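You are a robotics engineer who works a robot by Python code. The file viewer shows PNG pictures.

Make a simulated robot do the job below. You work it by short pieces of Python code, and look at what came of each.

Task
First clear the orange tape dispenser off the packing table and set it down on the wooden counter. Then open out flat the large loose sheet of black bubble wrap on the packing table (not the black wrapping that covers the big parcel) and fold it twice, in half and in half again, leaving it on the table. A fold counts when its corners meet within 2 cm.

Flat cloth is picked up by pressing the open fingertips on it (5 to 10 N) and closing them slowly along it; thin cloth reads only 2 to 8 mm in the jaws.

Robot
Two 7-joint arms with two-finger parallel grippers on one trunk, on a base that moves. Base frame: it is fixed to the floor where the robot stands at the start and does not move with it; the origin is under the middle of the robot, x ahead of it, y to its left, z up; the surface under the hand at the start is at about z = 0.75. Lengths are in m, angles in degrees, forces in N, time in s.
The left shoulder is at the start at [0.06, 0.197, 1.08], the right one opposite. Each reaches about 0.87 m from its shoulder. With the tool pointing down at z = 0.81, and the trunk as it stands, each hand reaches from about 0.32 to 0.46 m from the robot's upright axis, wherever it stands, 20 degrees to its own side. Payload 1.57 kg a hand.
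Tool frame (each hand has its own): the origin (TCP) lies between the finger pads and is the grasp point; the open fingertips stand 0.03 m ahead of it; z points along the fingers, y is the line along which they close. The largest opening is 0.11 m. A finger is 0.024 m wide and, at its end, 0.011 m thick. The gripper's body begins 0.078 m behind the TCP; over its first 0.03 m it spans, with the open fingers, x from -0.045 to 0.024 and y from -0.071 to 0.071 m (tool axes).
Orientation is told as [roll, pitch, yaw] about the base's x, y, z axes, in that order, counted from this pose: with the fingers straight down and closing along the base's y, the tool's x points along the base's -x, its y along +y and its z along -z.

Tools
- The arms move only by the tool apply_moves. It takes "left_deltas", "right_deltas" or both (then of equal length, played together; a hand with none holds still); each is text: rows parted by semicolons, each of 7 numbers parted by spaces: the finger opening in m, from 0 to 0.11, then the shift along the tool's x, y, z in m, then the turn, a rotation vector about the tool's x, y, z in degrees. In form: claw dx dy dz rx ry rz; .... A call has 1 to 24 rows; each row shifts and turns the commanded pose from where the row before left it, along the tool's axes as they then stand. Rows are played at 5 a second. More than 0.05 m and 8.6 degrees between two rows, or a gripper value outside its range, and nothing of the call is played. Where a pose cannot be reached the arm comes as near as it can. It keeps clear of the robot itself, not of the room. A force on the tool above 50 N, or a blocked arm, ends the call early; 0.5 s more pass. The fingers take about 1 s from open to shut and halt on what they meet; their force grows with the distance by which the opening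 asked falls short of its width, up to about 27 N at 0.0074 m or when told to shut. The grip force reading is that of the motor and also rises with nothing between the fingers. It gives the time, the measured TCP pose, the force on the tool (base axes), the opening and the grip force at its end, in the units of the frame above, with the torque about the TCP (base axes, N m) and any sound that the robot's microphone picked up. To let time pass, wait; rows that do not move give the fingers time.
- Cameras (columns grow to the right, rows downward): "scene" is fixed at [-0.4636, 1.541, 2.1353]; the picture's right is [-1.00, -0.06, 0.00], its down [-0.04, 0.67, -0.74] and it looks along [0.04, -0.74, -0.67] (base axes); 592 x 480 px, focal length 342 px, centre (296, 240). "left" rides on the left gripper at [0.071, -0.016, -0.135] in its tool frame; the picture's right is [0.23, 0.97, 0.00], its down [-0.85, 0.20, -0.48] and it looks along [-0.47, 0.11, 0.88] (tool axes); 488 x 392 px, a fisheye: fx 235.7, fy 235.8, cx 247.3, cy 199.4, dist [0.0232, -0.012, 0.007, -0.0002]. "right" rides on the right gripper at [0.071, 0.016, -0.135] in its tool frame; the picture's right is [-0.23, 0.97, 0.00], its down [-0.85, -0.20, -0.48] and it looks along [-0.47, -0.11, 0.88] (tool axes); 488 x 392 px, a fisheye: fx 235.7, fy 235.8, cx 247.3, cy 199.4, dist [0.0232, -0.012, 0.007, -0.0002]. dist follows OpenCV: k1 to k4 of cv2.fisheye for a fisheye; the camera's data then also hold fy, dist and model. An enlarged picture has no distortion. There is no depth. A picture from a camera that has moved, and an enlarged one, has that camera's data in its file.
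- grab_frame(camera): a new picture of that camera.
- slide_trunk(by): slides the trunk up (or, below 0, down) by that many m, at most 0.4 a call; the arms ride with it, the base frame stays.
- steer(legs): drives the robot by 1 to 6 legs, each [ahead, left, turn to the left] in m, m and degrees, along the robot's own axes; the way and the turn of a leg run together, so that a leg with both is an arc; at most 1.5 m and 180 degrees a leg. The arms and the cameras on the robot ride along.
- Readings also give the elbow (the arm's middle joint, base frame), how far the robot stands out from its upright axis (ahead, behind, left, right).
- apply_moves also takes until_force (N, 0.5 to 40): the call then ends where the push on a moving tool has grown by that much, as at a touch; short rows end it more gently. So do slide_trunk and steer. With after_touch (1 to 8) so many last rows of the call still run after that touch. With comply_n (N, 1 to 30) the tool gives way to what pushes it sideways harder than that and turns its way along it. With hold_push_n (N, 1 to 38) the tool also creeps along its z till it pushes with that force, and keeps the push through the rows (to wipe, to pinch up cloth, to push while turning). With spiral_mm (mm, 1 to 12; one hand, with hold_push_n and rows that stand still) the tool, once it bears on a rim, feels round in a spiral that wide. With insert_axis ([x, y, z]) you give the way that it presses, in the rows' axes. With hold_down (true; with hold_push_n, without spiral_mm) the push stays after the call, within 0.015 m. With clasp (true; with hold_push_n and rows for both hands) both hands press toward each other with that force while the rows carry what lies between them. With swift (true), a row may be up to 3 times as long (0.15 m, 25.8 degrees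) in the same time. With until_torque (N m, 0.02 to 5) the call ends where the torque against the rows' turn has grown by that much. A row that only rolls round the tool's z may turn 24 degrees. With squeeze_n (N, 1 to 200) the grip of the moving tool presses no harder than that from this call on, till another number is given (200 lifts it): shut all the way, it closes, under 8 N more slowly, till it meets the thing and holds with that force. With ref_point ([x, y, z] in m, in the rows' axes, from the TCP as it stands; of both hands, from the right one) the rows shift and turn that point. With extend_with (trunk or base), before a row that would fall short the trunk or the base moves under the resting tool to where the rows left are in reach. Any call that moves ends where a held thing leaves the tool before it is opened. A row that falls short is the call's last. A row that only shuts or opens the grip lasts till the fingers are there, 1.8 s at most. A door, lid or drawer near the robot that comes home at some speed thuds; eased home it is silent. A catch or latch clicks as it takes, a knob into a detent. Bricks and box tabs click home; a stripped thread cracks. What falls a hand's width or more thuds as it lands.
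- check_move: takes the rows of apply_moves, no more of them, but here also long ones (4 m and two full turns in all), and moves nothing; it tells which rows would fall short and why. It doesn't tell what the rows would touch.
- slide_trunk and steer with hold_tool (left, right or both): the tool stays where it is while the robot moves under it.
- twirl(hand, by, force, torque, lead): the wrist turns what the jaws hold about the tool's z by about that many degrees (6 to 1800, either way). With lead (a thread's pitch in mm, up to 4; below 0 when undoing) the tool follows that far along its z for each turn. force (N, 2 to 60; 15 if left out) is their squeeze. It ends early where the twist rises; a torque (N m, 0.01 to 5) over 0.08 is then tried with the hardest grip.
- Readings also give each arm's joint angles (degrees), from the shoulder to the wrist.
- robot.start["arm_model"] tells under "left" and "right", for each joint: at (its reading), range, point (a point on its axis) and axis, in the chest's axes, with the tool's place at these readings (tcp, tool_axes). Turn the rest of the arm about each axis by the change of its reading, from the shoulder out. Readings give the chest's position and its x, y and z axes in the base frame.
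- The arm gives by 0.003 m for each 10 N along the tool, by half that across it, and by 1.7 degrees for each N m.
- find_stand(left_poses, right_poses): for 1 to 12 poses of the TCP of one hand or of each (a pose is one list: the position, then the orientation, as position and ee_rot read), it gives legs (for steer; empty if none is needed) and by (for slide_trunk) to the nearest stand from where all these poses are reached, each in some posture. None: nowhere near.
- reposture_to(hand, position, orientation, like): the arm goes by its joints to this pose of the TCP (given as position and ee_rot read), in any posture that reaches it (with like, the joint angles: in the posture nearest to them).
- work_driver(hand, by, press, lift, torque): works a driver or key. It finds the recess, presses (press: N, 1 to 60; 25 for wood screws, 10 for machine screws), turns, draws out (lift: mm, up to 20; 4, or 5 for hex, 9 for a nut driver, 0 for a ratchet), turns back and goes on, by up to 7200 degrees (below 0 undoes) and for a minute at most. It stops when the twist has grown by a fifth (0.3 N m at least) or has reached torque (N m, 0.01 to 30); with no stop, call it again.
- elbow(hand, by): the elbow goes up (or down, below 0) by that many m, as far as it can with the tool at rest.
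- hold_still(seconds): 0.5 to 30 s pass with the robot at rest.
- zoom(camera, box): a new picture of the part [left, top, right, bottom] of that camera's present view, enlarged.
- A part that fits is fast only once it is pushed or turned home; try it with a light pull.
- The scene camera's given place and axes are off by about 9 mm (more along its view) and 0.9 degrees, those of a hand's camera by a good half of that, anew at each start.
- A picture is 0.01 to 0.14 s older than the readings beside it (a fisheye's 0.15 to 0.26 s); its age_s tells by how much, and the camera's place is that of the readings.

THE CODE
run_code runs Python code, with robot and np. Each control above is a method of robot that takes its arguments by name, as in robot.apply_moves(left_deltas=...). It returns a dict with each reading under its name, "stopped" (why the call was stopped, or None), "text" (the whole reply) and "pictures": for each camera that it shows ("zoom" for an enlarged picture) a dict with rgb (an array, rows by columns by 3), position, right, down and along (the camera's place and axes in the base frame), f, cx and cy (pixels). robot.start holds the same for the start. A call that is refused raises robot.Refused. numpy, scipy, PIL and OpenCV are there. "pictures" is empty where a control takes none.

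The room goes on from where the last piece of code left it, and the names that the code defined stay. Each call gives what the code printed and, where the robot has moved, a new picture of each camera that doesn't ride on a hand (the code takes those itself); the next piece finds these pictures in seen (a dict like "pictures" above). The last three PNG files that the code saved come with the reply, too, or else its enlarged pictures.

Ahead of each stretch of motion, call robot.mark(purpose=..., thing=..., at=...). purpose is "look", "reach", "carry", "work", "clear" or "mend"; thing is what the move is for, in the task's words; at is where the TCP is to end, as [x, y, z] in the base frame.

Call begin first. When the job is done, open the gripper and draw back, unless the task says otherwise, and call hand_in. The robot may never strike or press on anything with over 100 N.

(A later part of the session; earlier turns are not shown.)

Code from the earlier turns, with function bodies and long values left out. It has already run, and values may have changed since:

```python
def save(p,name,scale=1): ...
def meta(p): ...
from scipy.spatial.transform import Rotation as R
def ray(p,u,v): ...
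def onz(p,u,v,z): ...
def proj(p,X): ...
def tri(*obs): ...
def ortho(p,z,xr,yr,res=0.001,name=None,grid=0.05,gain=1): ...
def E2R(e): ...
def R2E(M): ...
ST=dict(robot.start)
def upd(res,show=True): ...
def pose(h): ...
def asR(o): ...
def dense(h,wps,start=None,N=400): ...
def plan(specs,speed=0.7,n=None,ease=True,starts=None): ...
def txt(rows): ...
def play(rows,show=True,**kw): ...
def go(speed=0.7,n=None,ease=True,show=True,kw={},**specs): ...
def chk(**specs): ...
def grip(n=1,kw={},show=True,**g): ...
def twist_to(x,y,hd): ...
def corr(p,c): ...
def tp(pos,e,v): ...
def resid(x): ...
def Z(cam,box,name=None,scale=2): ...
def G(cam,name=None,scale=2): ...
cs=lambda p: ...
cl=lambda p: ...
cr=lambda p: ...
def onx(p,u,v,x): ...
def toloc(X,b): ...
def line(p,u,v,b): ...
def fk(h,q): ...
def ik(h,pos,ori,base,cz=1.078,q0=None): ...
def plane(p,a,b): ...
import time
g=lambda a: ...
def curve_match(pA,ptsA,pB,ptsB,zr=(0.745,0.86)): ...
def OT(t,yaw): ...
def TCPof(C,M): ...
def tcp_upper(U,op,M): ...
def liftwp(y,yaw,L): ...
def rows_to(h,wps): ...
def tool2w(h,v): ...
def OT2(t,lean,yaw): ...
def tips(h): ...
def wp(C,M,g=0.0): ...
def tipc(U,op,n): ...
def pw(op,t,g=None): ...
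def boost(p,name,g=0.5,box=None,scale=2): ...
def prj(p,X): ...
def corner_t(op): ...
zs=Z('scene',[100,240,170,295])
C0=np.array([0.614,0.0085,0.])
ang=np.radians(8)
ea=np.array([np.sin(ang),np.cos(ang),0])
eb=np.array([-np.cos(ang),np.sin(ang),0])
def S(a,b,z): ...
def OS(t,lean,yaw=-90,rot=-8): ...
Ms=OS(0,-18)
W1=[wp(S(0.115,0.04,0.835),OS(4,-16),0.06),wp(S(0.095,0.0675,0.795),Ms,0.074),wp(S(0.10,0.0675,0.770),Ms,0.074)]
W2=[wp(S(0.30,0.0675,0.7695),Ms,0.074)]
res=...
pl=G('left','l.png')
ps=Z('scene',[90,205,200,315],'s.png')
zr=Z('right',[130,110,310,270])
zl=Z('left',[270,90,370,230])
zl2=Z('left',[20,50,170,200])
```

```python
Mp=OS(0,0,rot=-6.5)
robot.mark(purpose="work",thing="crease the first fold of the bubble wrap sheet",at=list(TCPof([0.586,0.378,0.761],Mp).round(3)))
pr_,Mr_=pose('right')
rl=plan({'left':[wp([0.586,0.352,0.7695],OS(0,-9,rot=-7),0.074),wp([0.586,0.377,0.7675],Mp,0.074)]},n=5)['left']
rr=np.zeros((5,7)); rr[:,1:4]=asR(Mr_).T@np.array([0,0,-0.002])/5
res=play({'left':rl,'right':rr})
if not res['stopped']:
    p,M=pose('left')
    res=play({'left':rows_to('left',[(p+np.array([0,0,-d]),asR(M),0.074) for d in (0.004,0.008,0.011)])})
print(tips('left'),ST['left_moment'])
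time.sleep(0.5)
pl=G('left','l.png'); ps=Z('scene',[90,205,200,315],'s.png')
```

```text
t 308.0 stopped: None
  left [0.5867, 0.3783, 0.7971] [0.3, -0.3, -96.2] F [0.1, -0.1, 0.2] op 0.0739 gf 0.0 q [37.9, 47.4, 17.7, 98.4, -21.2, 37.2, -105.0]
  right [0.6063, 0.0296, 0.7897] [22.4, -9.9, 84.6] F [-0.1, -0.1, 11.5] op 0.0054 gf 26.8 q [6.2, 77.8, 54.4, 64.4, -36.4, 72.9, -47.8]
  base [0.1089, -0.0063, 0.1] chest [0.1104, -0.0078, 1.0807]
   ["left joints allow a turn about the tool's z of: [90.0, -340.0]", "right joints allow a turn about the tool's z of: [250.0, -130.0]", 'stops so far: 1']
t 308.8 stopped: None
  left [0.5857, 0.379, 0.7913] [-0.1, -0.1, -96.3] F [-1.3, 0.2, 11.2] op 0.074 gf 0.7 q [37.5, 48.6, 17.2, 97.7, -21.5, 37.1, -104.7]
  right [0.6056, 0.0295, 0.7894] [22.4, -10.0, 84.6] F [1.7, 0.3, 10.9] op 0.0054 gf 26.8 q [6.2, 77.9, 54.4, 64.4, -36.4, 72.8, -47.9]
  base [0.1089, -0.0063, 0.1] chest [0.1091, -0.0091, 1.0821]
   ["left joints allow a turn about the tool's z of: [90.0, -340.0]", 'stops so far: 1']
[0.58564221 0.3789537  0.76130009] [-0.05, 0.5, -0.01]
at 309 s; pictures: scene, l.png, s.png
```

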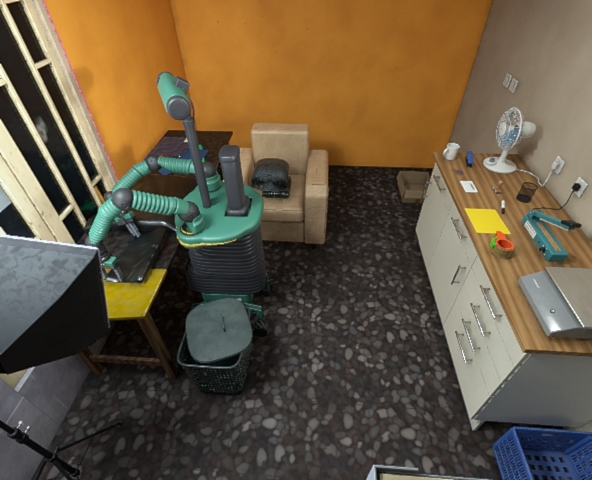

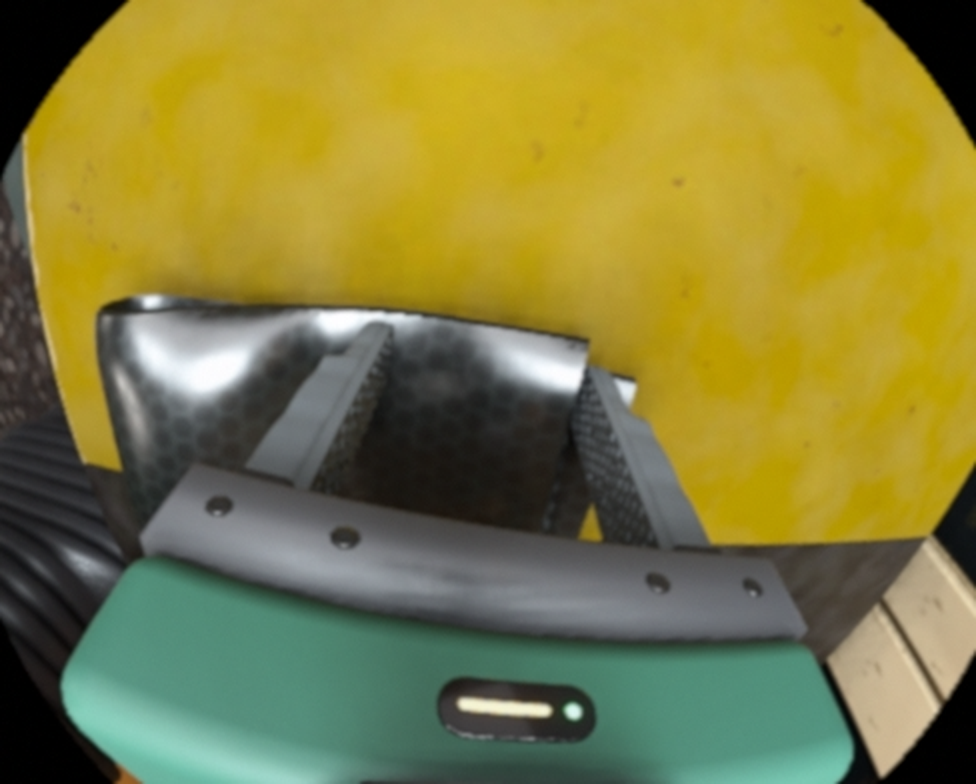

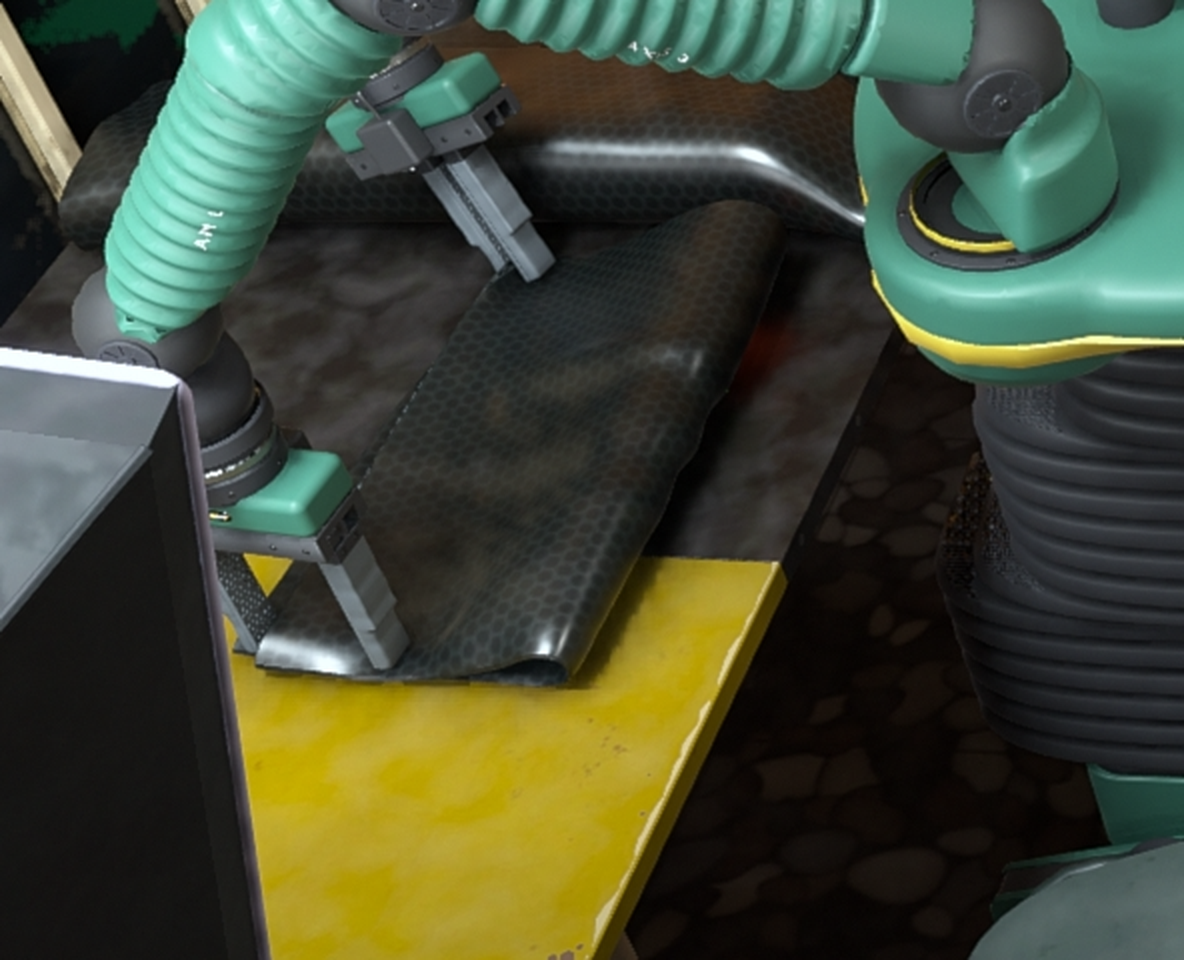

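```python
zl=Z('left',[255,140,345,230]); boost(zl,'l.png',0.6); zl2=Z('left',[30,110,220,260]); boost(zl2,'l2.png',0.6)
zs=Z('scene',[106,255,156,295]); boost(zs,'s.png',0.6)
print('flap end',tri((pl,588/2,341/2),(ps,256/2,664/2)))
print('far end',tri((pl,636/2,380/2),(ps,235/2,651/2)))
print('hinge',tri((pl,98/2,315/2),(ps,568/2,665/2)))
for u,v in [(636,380),(588,341),(480,320),(380,307),(280,306),(200,300),(140,295),(98,315)]:
    print((u,v),[onz(pl,u/2,v/2,z).round(3) for z in (0.755,0.765,0.775)])
```

```text
flap end (array([0.6227, 0.3962, 0.7626]), [0.0004, 0.0004])
far end (array([0.6493, 0.3777, 0.752 ]), [0.0008, 0.0008])
hinge (array([0.4228, 0.3971, 0.7754]), [0.0014, 0.0014])
(636, 380) [array([0.649, 0.38 , 0.755]), array([0.645, 0.384, 0.765]), array([0.64 , 0.389, 0.775])]
(588, 341) [array([0.625, 0.394, 0.755]), array([0.622, 0.397, 0.765]), array([0.62 , 0.401, 0.775])]
(480, 320) [array([0.582, 0.397, 0.755]), array([0.582, 0.401, 0.765]), array([0.582, 0.404, 0.775])]
(380, 307) [array([0.544, 0.398, 0.755]), array([0.546, 0.402, 0.765]), array([0.548, 0.405, 0.775])]
(280, 306) [array([0.503, 0.396, 0.755]), array([0.507, 0.399, 0.765]), array([0.512, 0.403, 0.775])]
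(200, 300) [array([0.465, 0.397, 0.755]), array([0.471, 0.4  , 0.765]), array([0.478, 0.404, 0.775])]
(140, 295) [array([0.431, 0.398, 0.755]), array([0.439, 0.401, 0.765]), array([0.448, 0.405, 0.775])]
(98, 315) [array([0.4  , 0.388, 0.755]), array([0.411, 0.391, 0.765]), array([0.421, 0.395, 0.775])]
at 309 s; pictures: l.png, l2.png, s.png
```

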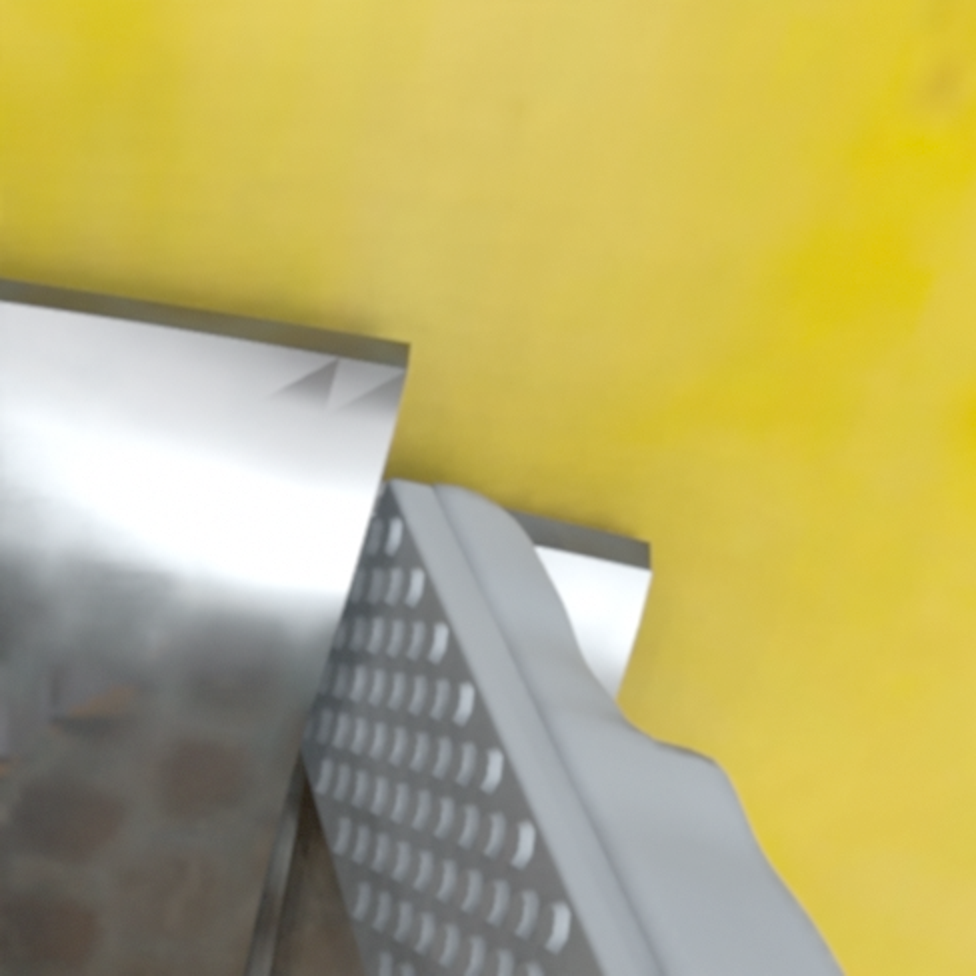

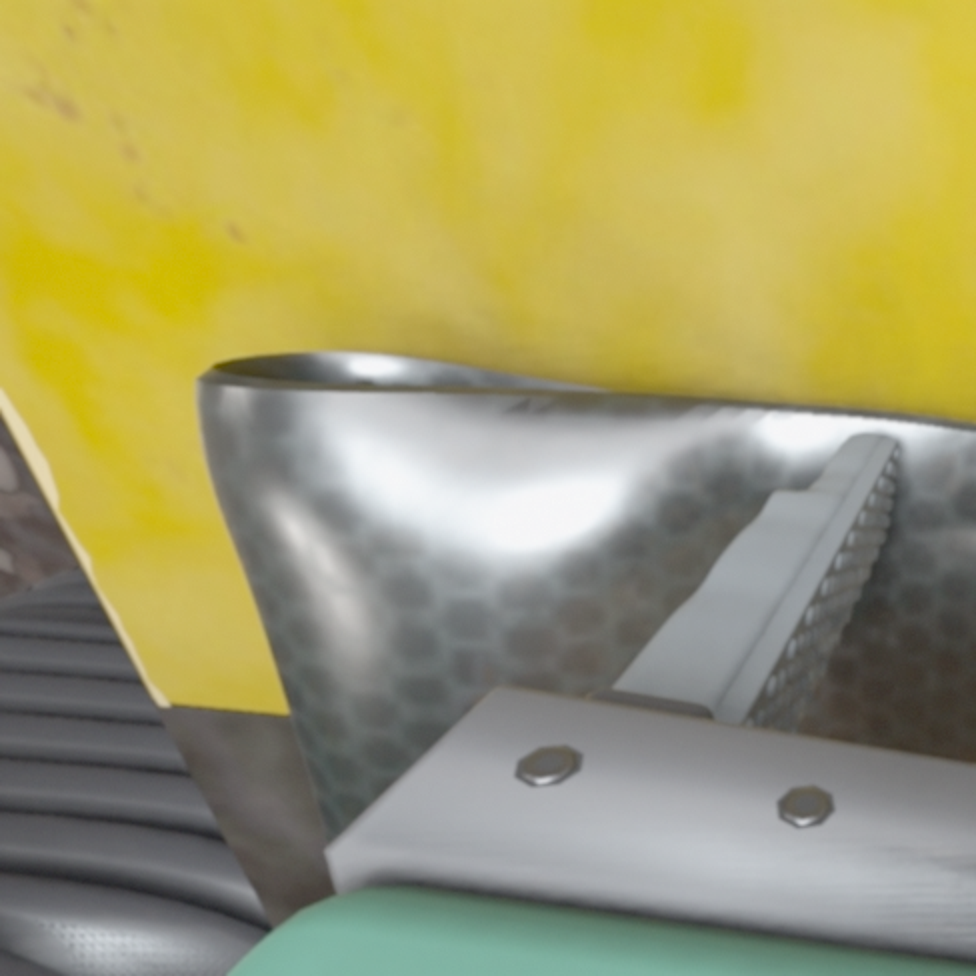

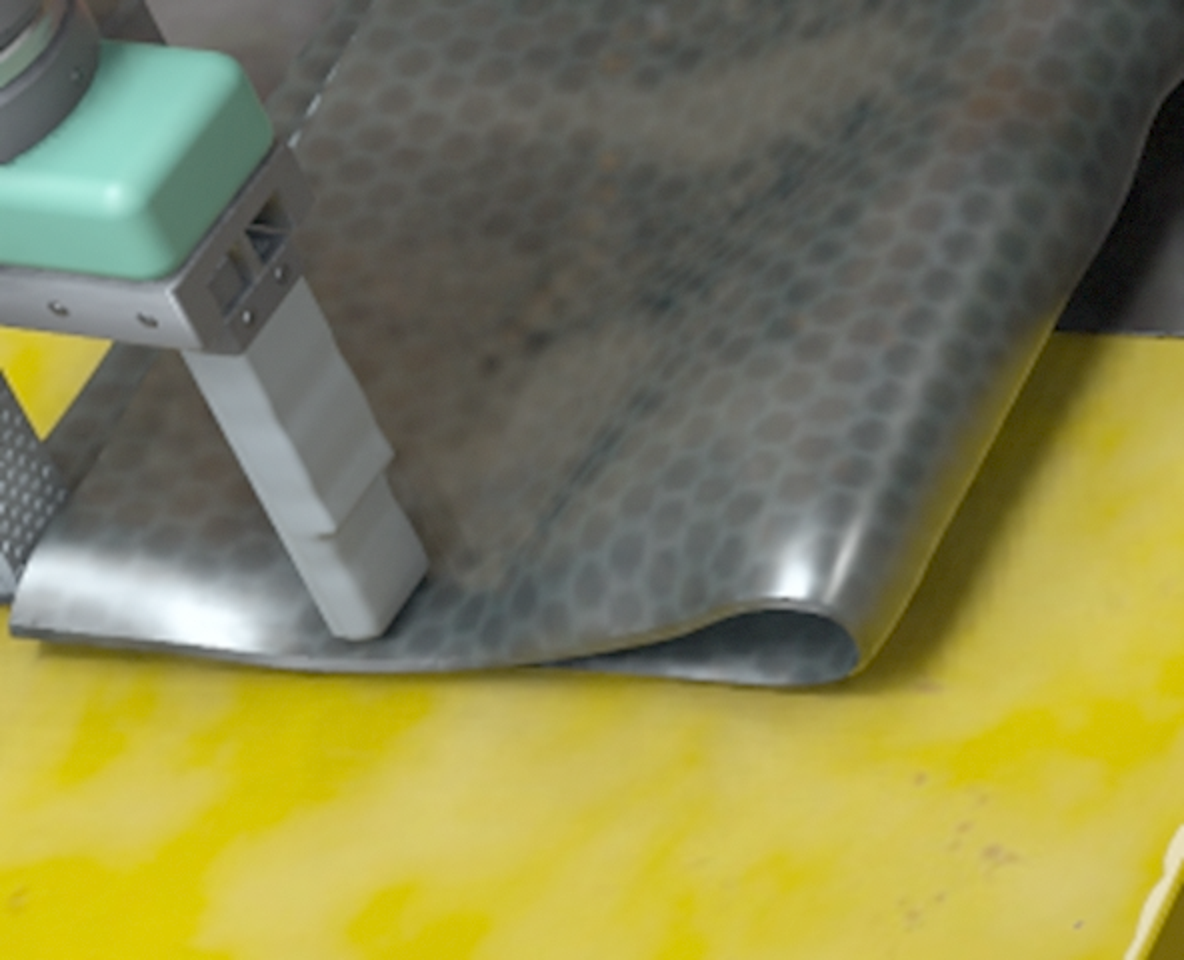

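```python
p,M=pose('left'); t0=tips('left')
W=[wp(t0+np.array([0,0,-0.003]),OS(-2,0,rot=-6.3),0.074),wp(t0+np.array([0,0,-0.006]),OS(-4,0,rot=-6.3),0.074)]
res=play({'left':rows_to('left',W)})
print(tips('left'),ST['left_moment'])
if not res['stopped']:
    robot.mark(purpose="work",thing="crease the first fold of the bubble wrap sheet",at=list(TCPof([0.55,0.385,0.815],Mp).round(3)))
    t1=tips('left')
    res=go(n=5,left=[wp(t1+np.array([0,0,0.025]),OS(-2,0,rot=-6.3),0.074),wp([0.55,0.385,0.825],OS(0,0,rot=-6.3),0.074)])
print(tips('left'))
time.sleep(0.6)
pl=G('left','l.png'); zs=Z('scene',[100,245,160,295]); boost(zs,'s.png',0.6)
```

```text
t 309.6 stopped: None
  left [0.5872, 0.3788, 0.789] [-3.3, -0.2, -96.3] F [-0.4, -0.2, 19.1] op 0.0735 gf 0.1 q [35.7, 50.7, 16.5, 93.6, -21.6, 42.0, -104.2]
  right [0.6065, 0.0284, 0.7896] [22.3, -10.0, 84.6] F [1.8, 0.3, 9.6] op 0.0054 gf 26.8 q [6.1, 78.0, 54.4, 64.2, -36.4, 72.9, -47.9]
  base [0.1089, -0.0063, 0.1] chest [0.1076, -0.0099, 1.0819]
   ["left joints allow a turn about the tool's z of: [90.0, -330.0]", 'stops so far: 1']
[0.58547204 0.37888559 0.75904993] [-0.29, -0.08, -0.05]
t 311.2 stopped: None
  left [0.5501, 0.3844, 0.8471] [-0.4, 0.2, -96.3] F [0.0, 0.2, 0.5] op 0.0736 gf 0.1 q [42.5, 37.3, 19.7, 106.2, -19.2, 39.9, -108.1]
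  right [0.6057, 0.0288, 0.7888] [22.6, -9.9, 84.7] F [-0.8, -1.1, 11.1] op 0.0054 gf 26.4 q [6.1, 77.9, 54.4, 64.2, -36.4, 73.1, -47.9]
  base [0.1089, -0.0063, 0.1] chest [0.1097, -0.0088, 1.0805]
   ["left joints allow a turn about the tool's z of: [100.0, -340.0]", 'stops so far: 1']
[0.54990332 0.38452707 0.81710091]
at 311 s; pictures: scene, l.png, s.png
```

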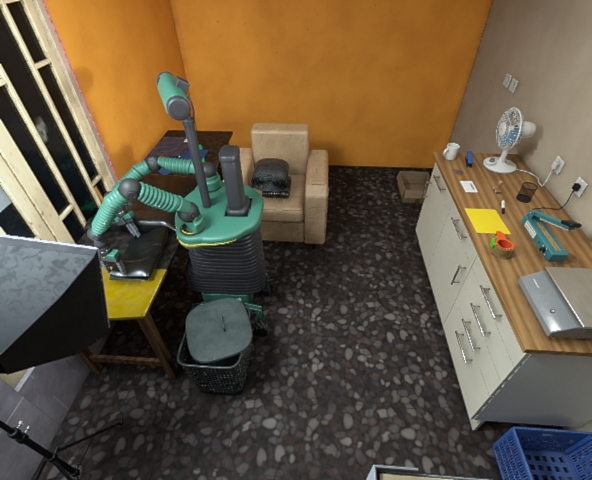

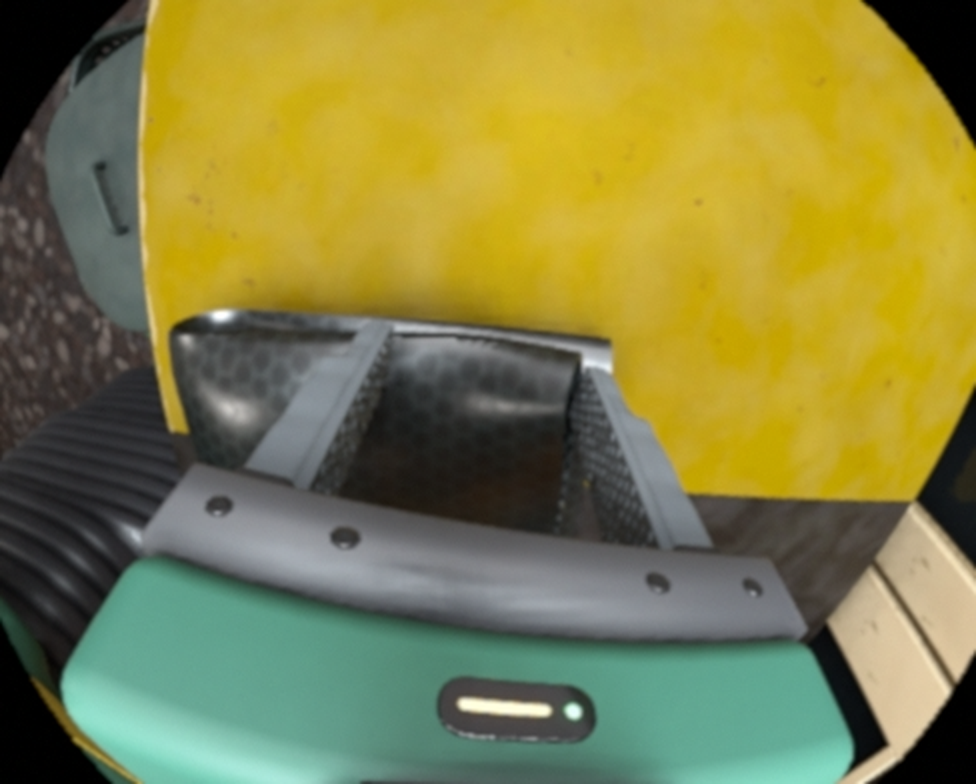

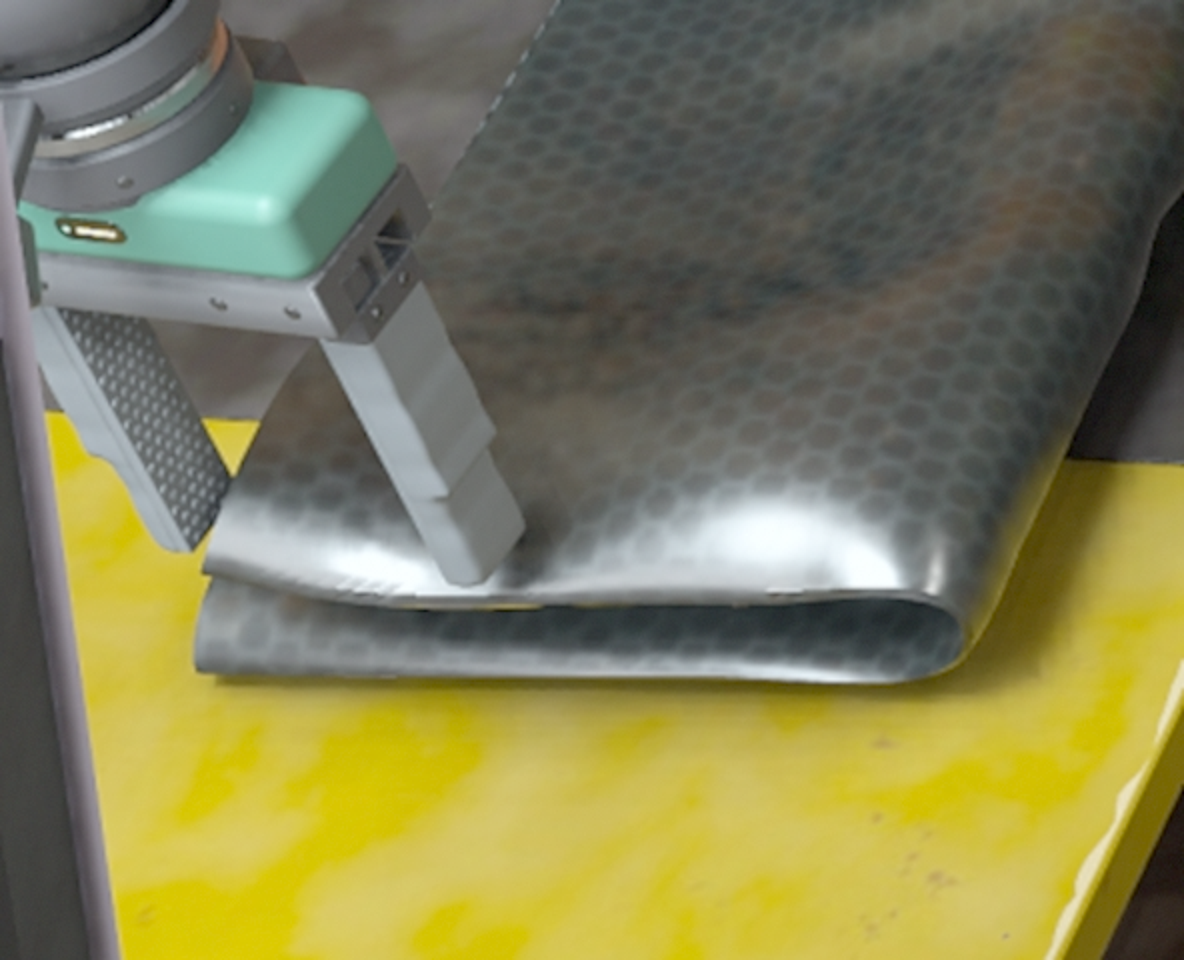

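```python
print('flap end',tri((pl,582/2,353/2),(zs,203/2,573/2)))
print('far end',tri((pl,611/2,339/2),(zs,196/2,671/2)))
print('hinge',tri((pl,170/2,333/2),(zs,965/2,630/2)))
print('hinge foot',tri((pl,228/2,309/2),(zs,870/2,683/2)))
print(tips('left'))
ps=Z('scene',[90,205,200,315],'s.png'); zl=Z('left',[255,140,345,230]); boost(zl,'l.png',0.6)
zr=Z('right',[130,110,310,270]); boost(zr,'r.png',0.6)
```

```text
flap end (array([0.5874, 0.3941, 0.8112]), [0.0006, 0.0006])
far end (array([0.6147, 0.3833, 0.7577]), [0.0002, 0.0002])
hinge (array([0.3884, 0.3779, 0.7839]), [0.0026, 0.0026])
hinge foot (array([0.4169, 0.386 , 0.7684]), [0.0018, 0.0018])
[0.54990332 0.38452707 0.81710091]
at 311 s; pictures: s.png, l.png, r.png
```

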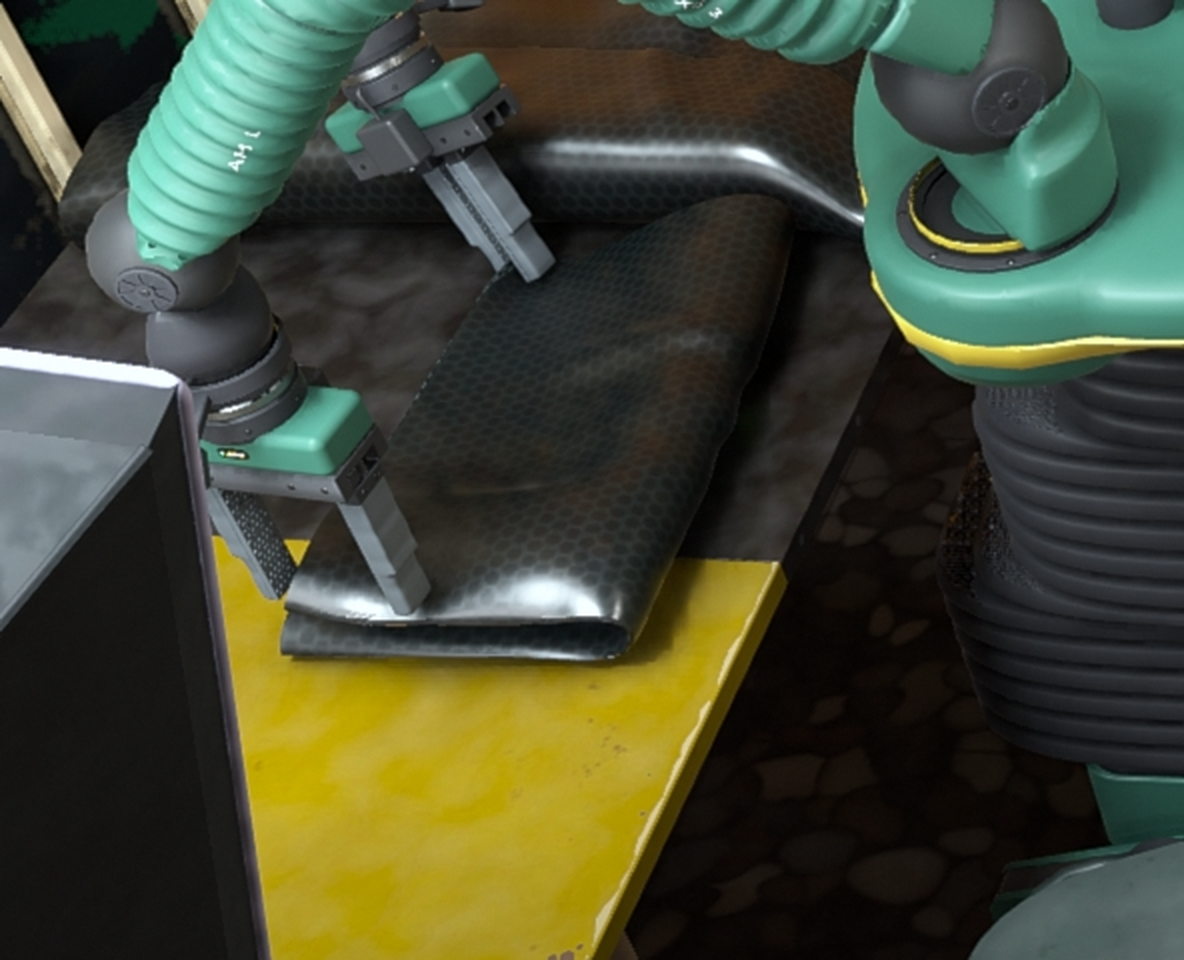

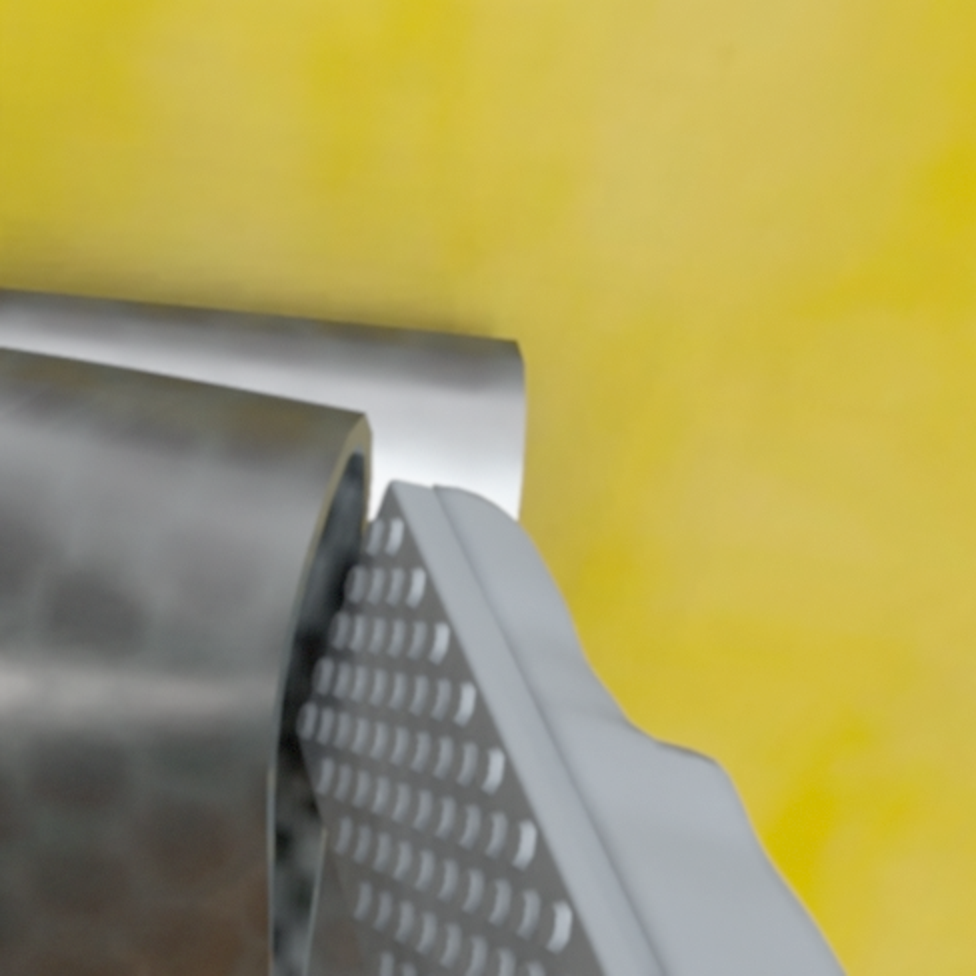

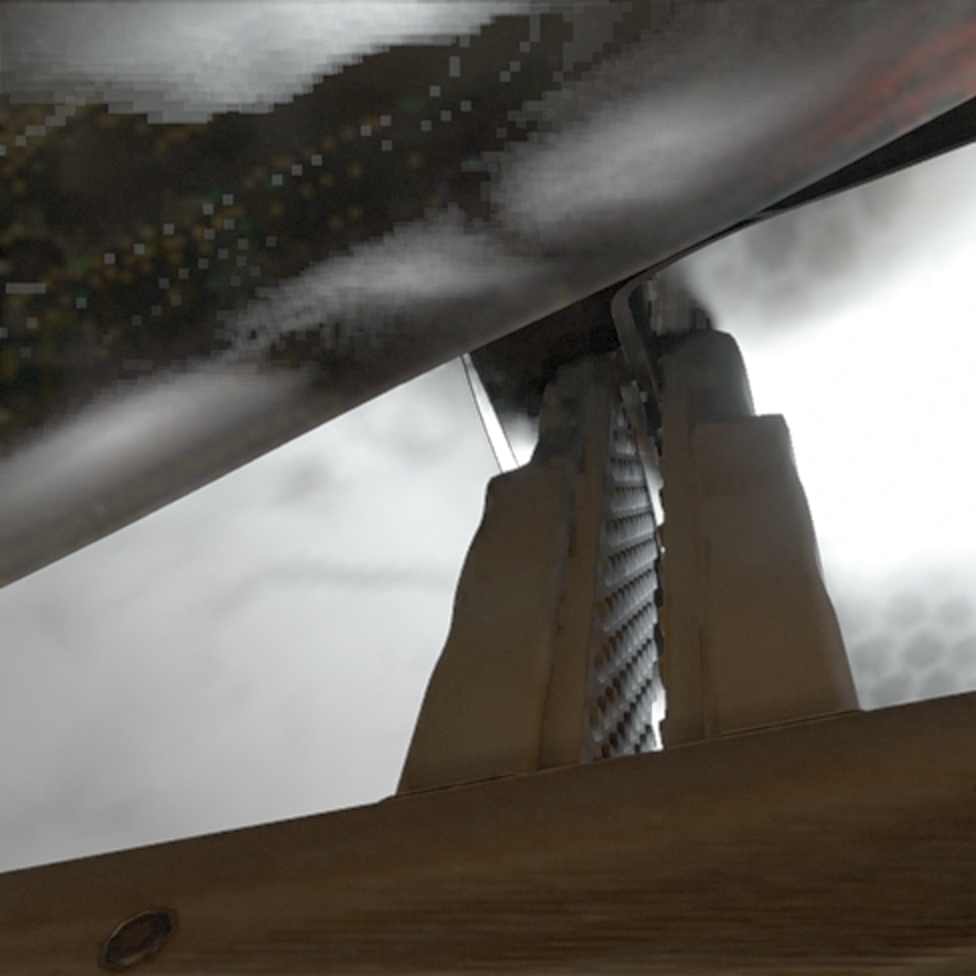

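```python
for t in (0,-6,-12):
    print('tilt',t)
    chk(left=[wp([0.555,0.378,0.875],OT2(0,0,-105),0.08),wp([0.515,0.22,0.875],OT2(0,0,-150),0.1),wp([0.50,0.105,0.82],OT2(0,0,-180),0.1),wp([0.50,0.10,0.768],OT2(0,0,-180),0.1),wp([0.405,0.10,0.760],OT2(t,0,-180),0.1)])
print(OT2(-12,0,-180).round(2))
```

```text
tilt 0
every row is in reach
tilt -6
every row is in reach
tilt -12
every row is in reach
[[ 0.98  0.   -0.21]
 [ 0.   -1.    0.  ]
 [-0.21 -0.   -0.98]]
at 311 s; pictures: scene
```

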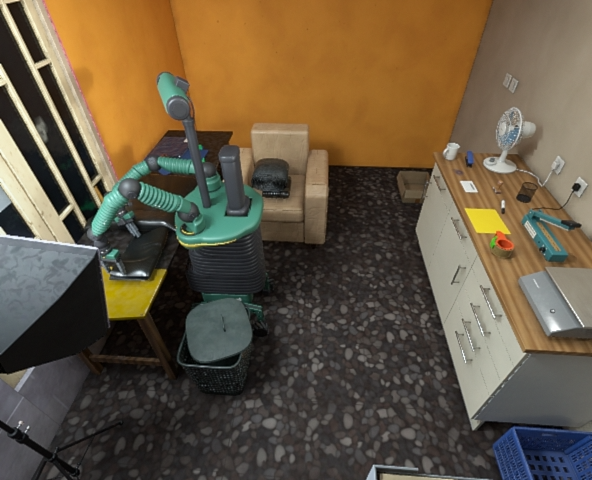

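```python
Mw=OT2(3,0,-180)
robot.mark(purpose="work",thing="crease the second fold of the bubble wrap sheet",at=list(TCPof([0.52,0.10,0.768],Mw).round(3)))
W=[wp([0.558,0.378,0.872],OT2(0,0,-103),0.08),wp([0.525,0.23,0.878],OT2(2,0,-148),0.1),wp([0.52,0.108,0.825],OT2(3,0,-178),0.1),wp([0.52,0.10,0.770],Mw,0.1)]
rows=plan({'left':W},speed=0.7)
t=robot.check_move(left_deltas=txt(rows['left'][:24]))['text']; print(t,len(rows['left']))
if 'every row' in t: res=play(rows)
print(tips('left'))
time.sleep(0.6)
pl=G('left','l.png'); ps=Z('scene',[90,205,200,315],'s.png')
```

```text
every row is in reach 19
t 315.3 stopped: None
  left [0.5174, 0.1006, 0.7993] [-0.1, 3.0, -179.8] F [0.0, 0.1, 0.4] op 0.0999 gf 0.0 q [11.5, 38.0, 29.7, 125.1, -47.8, 25.2, -123.1]
  right [0.6057, 0.0285, 0.7889] [22.6, -10.0, 84.7] F [-1.4, -0.1, 10.8] op 0.0054 gf 27.1 q [6.1, 77.9, 54.4, 64.2, -36.4, 73.1, -47.9]
  base [0.1089, -0.0063, 0.1] chest [0.1103, -0.0095, 1.0811]
   ["left joints allow a turn about the tool's z of: [70.0, -210.0]", 'stops so far: 1']
[0.51896988 0.10065784 0.76934116]
at 315 s; pictures: scene, l.png, s.png
```

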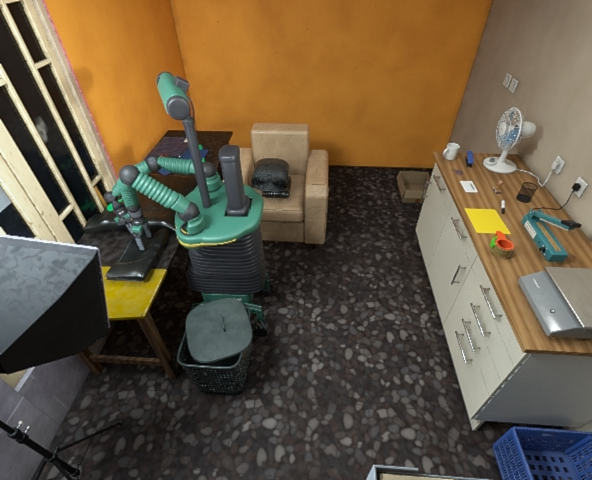

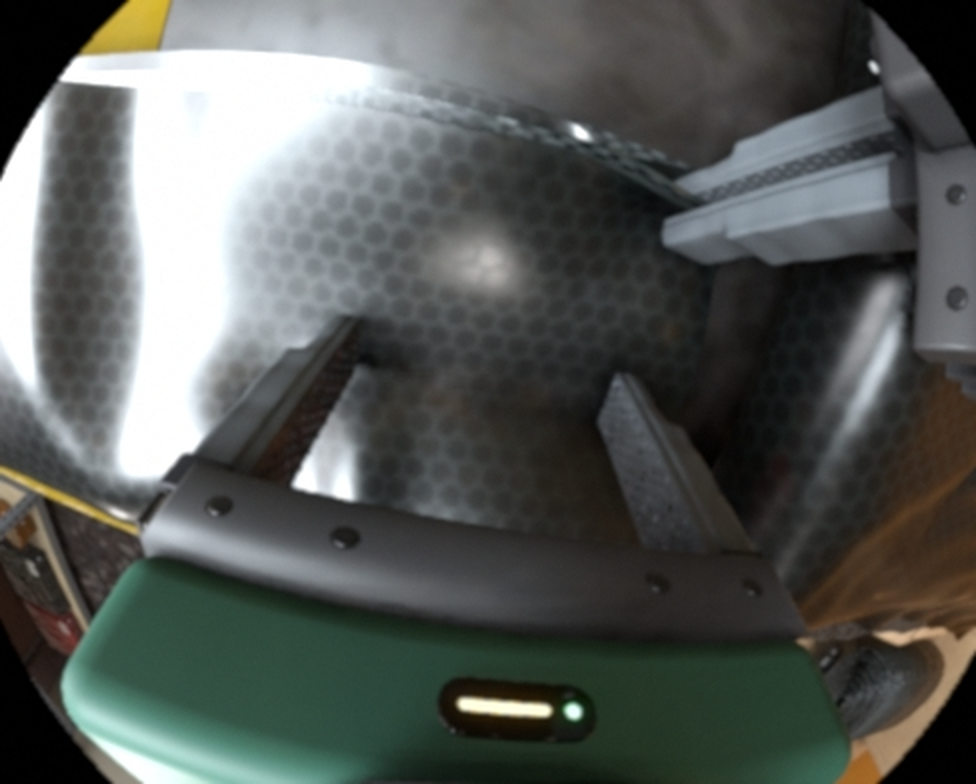

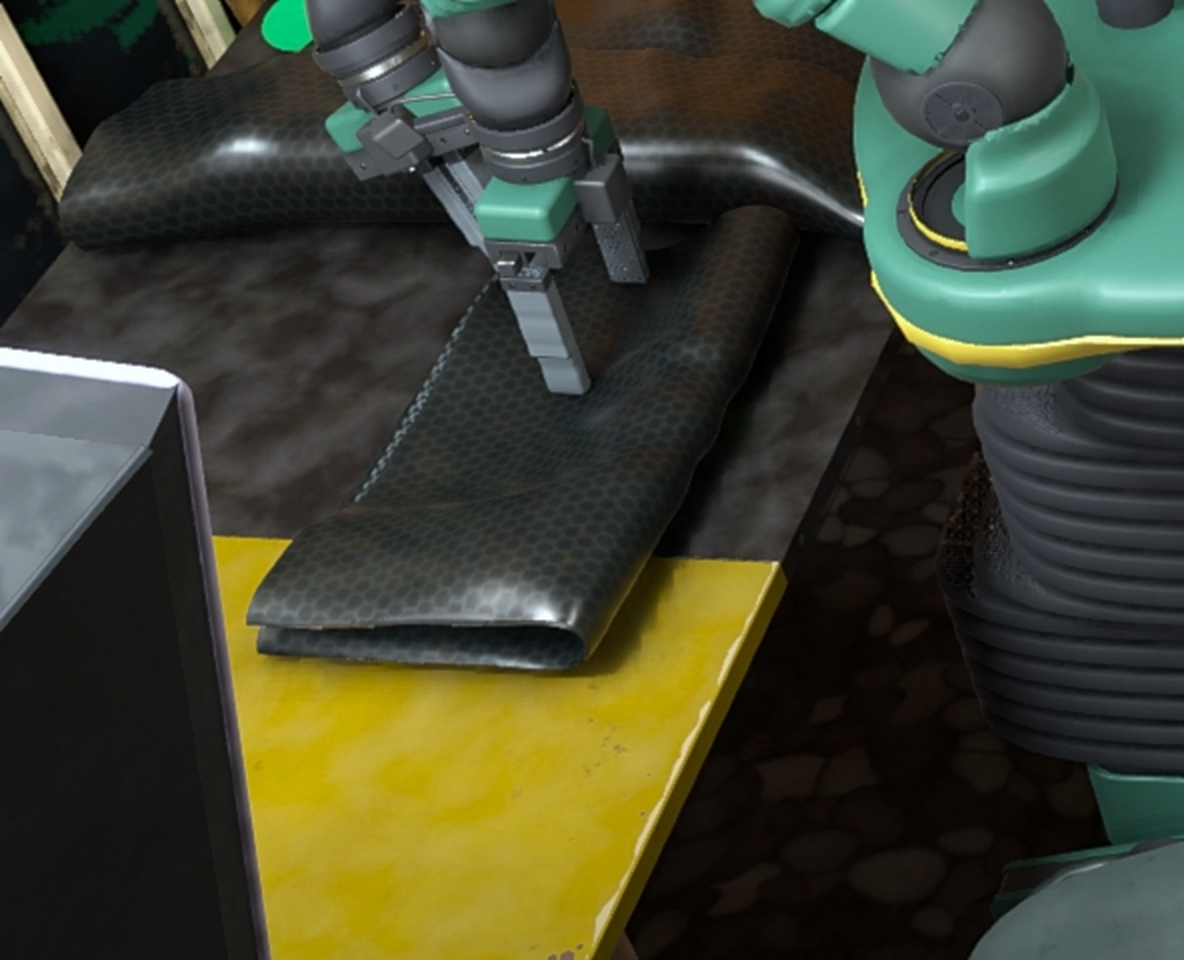

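```python
res=go(n=7,left=[wp([0.50,0.098,0.7675],OT2(4,0,-180),0.1),wp([0.432,0.094,0.7675],OT2(3,0,-180),0.1)])
print(tips('left'))
time.sleep(0.6)
pl=G('left','l.png'); ps=Z('scene',[90,205,200,315],'s.png'); zr=Z('right',[200,30,440,230]); boost(zr,'r.png',0.6)
```

```text
t 317.6 stopped: None
  left [0.4319, 0.0934, 0.797] [0.2, 3.2, 179.7] F [-0.1, 0.2, -0.5] op 0.0999 gf 0.2 q [-2.3, 29.5, 19.1, 142.1, -57.2, 12.1, -105.1]
  right [0.6056, 0.0285, 0.7889] [22.6, -10.0, 84.7] F [-0.2, -0.5, 11.8] op 0.0054 gf 27.0 q [6.1, 77.9, 54.4, 64.1, -36.4, 73.1, -47.9]
  base [0.1089, -0.0063, 0.1] chest [0.1097, -0.0102, 1.0798]
   ["left joints allow a turn about the tool's z of: [80.0, -190.0]", 'stops so far: 1']
[0.43357406 0.09328651 0.76704696]
at 318 s; pictures: scene, l.png, s.png, r.png
```

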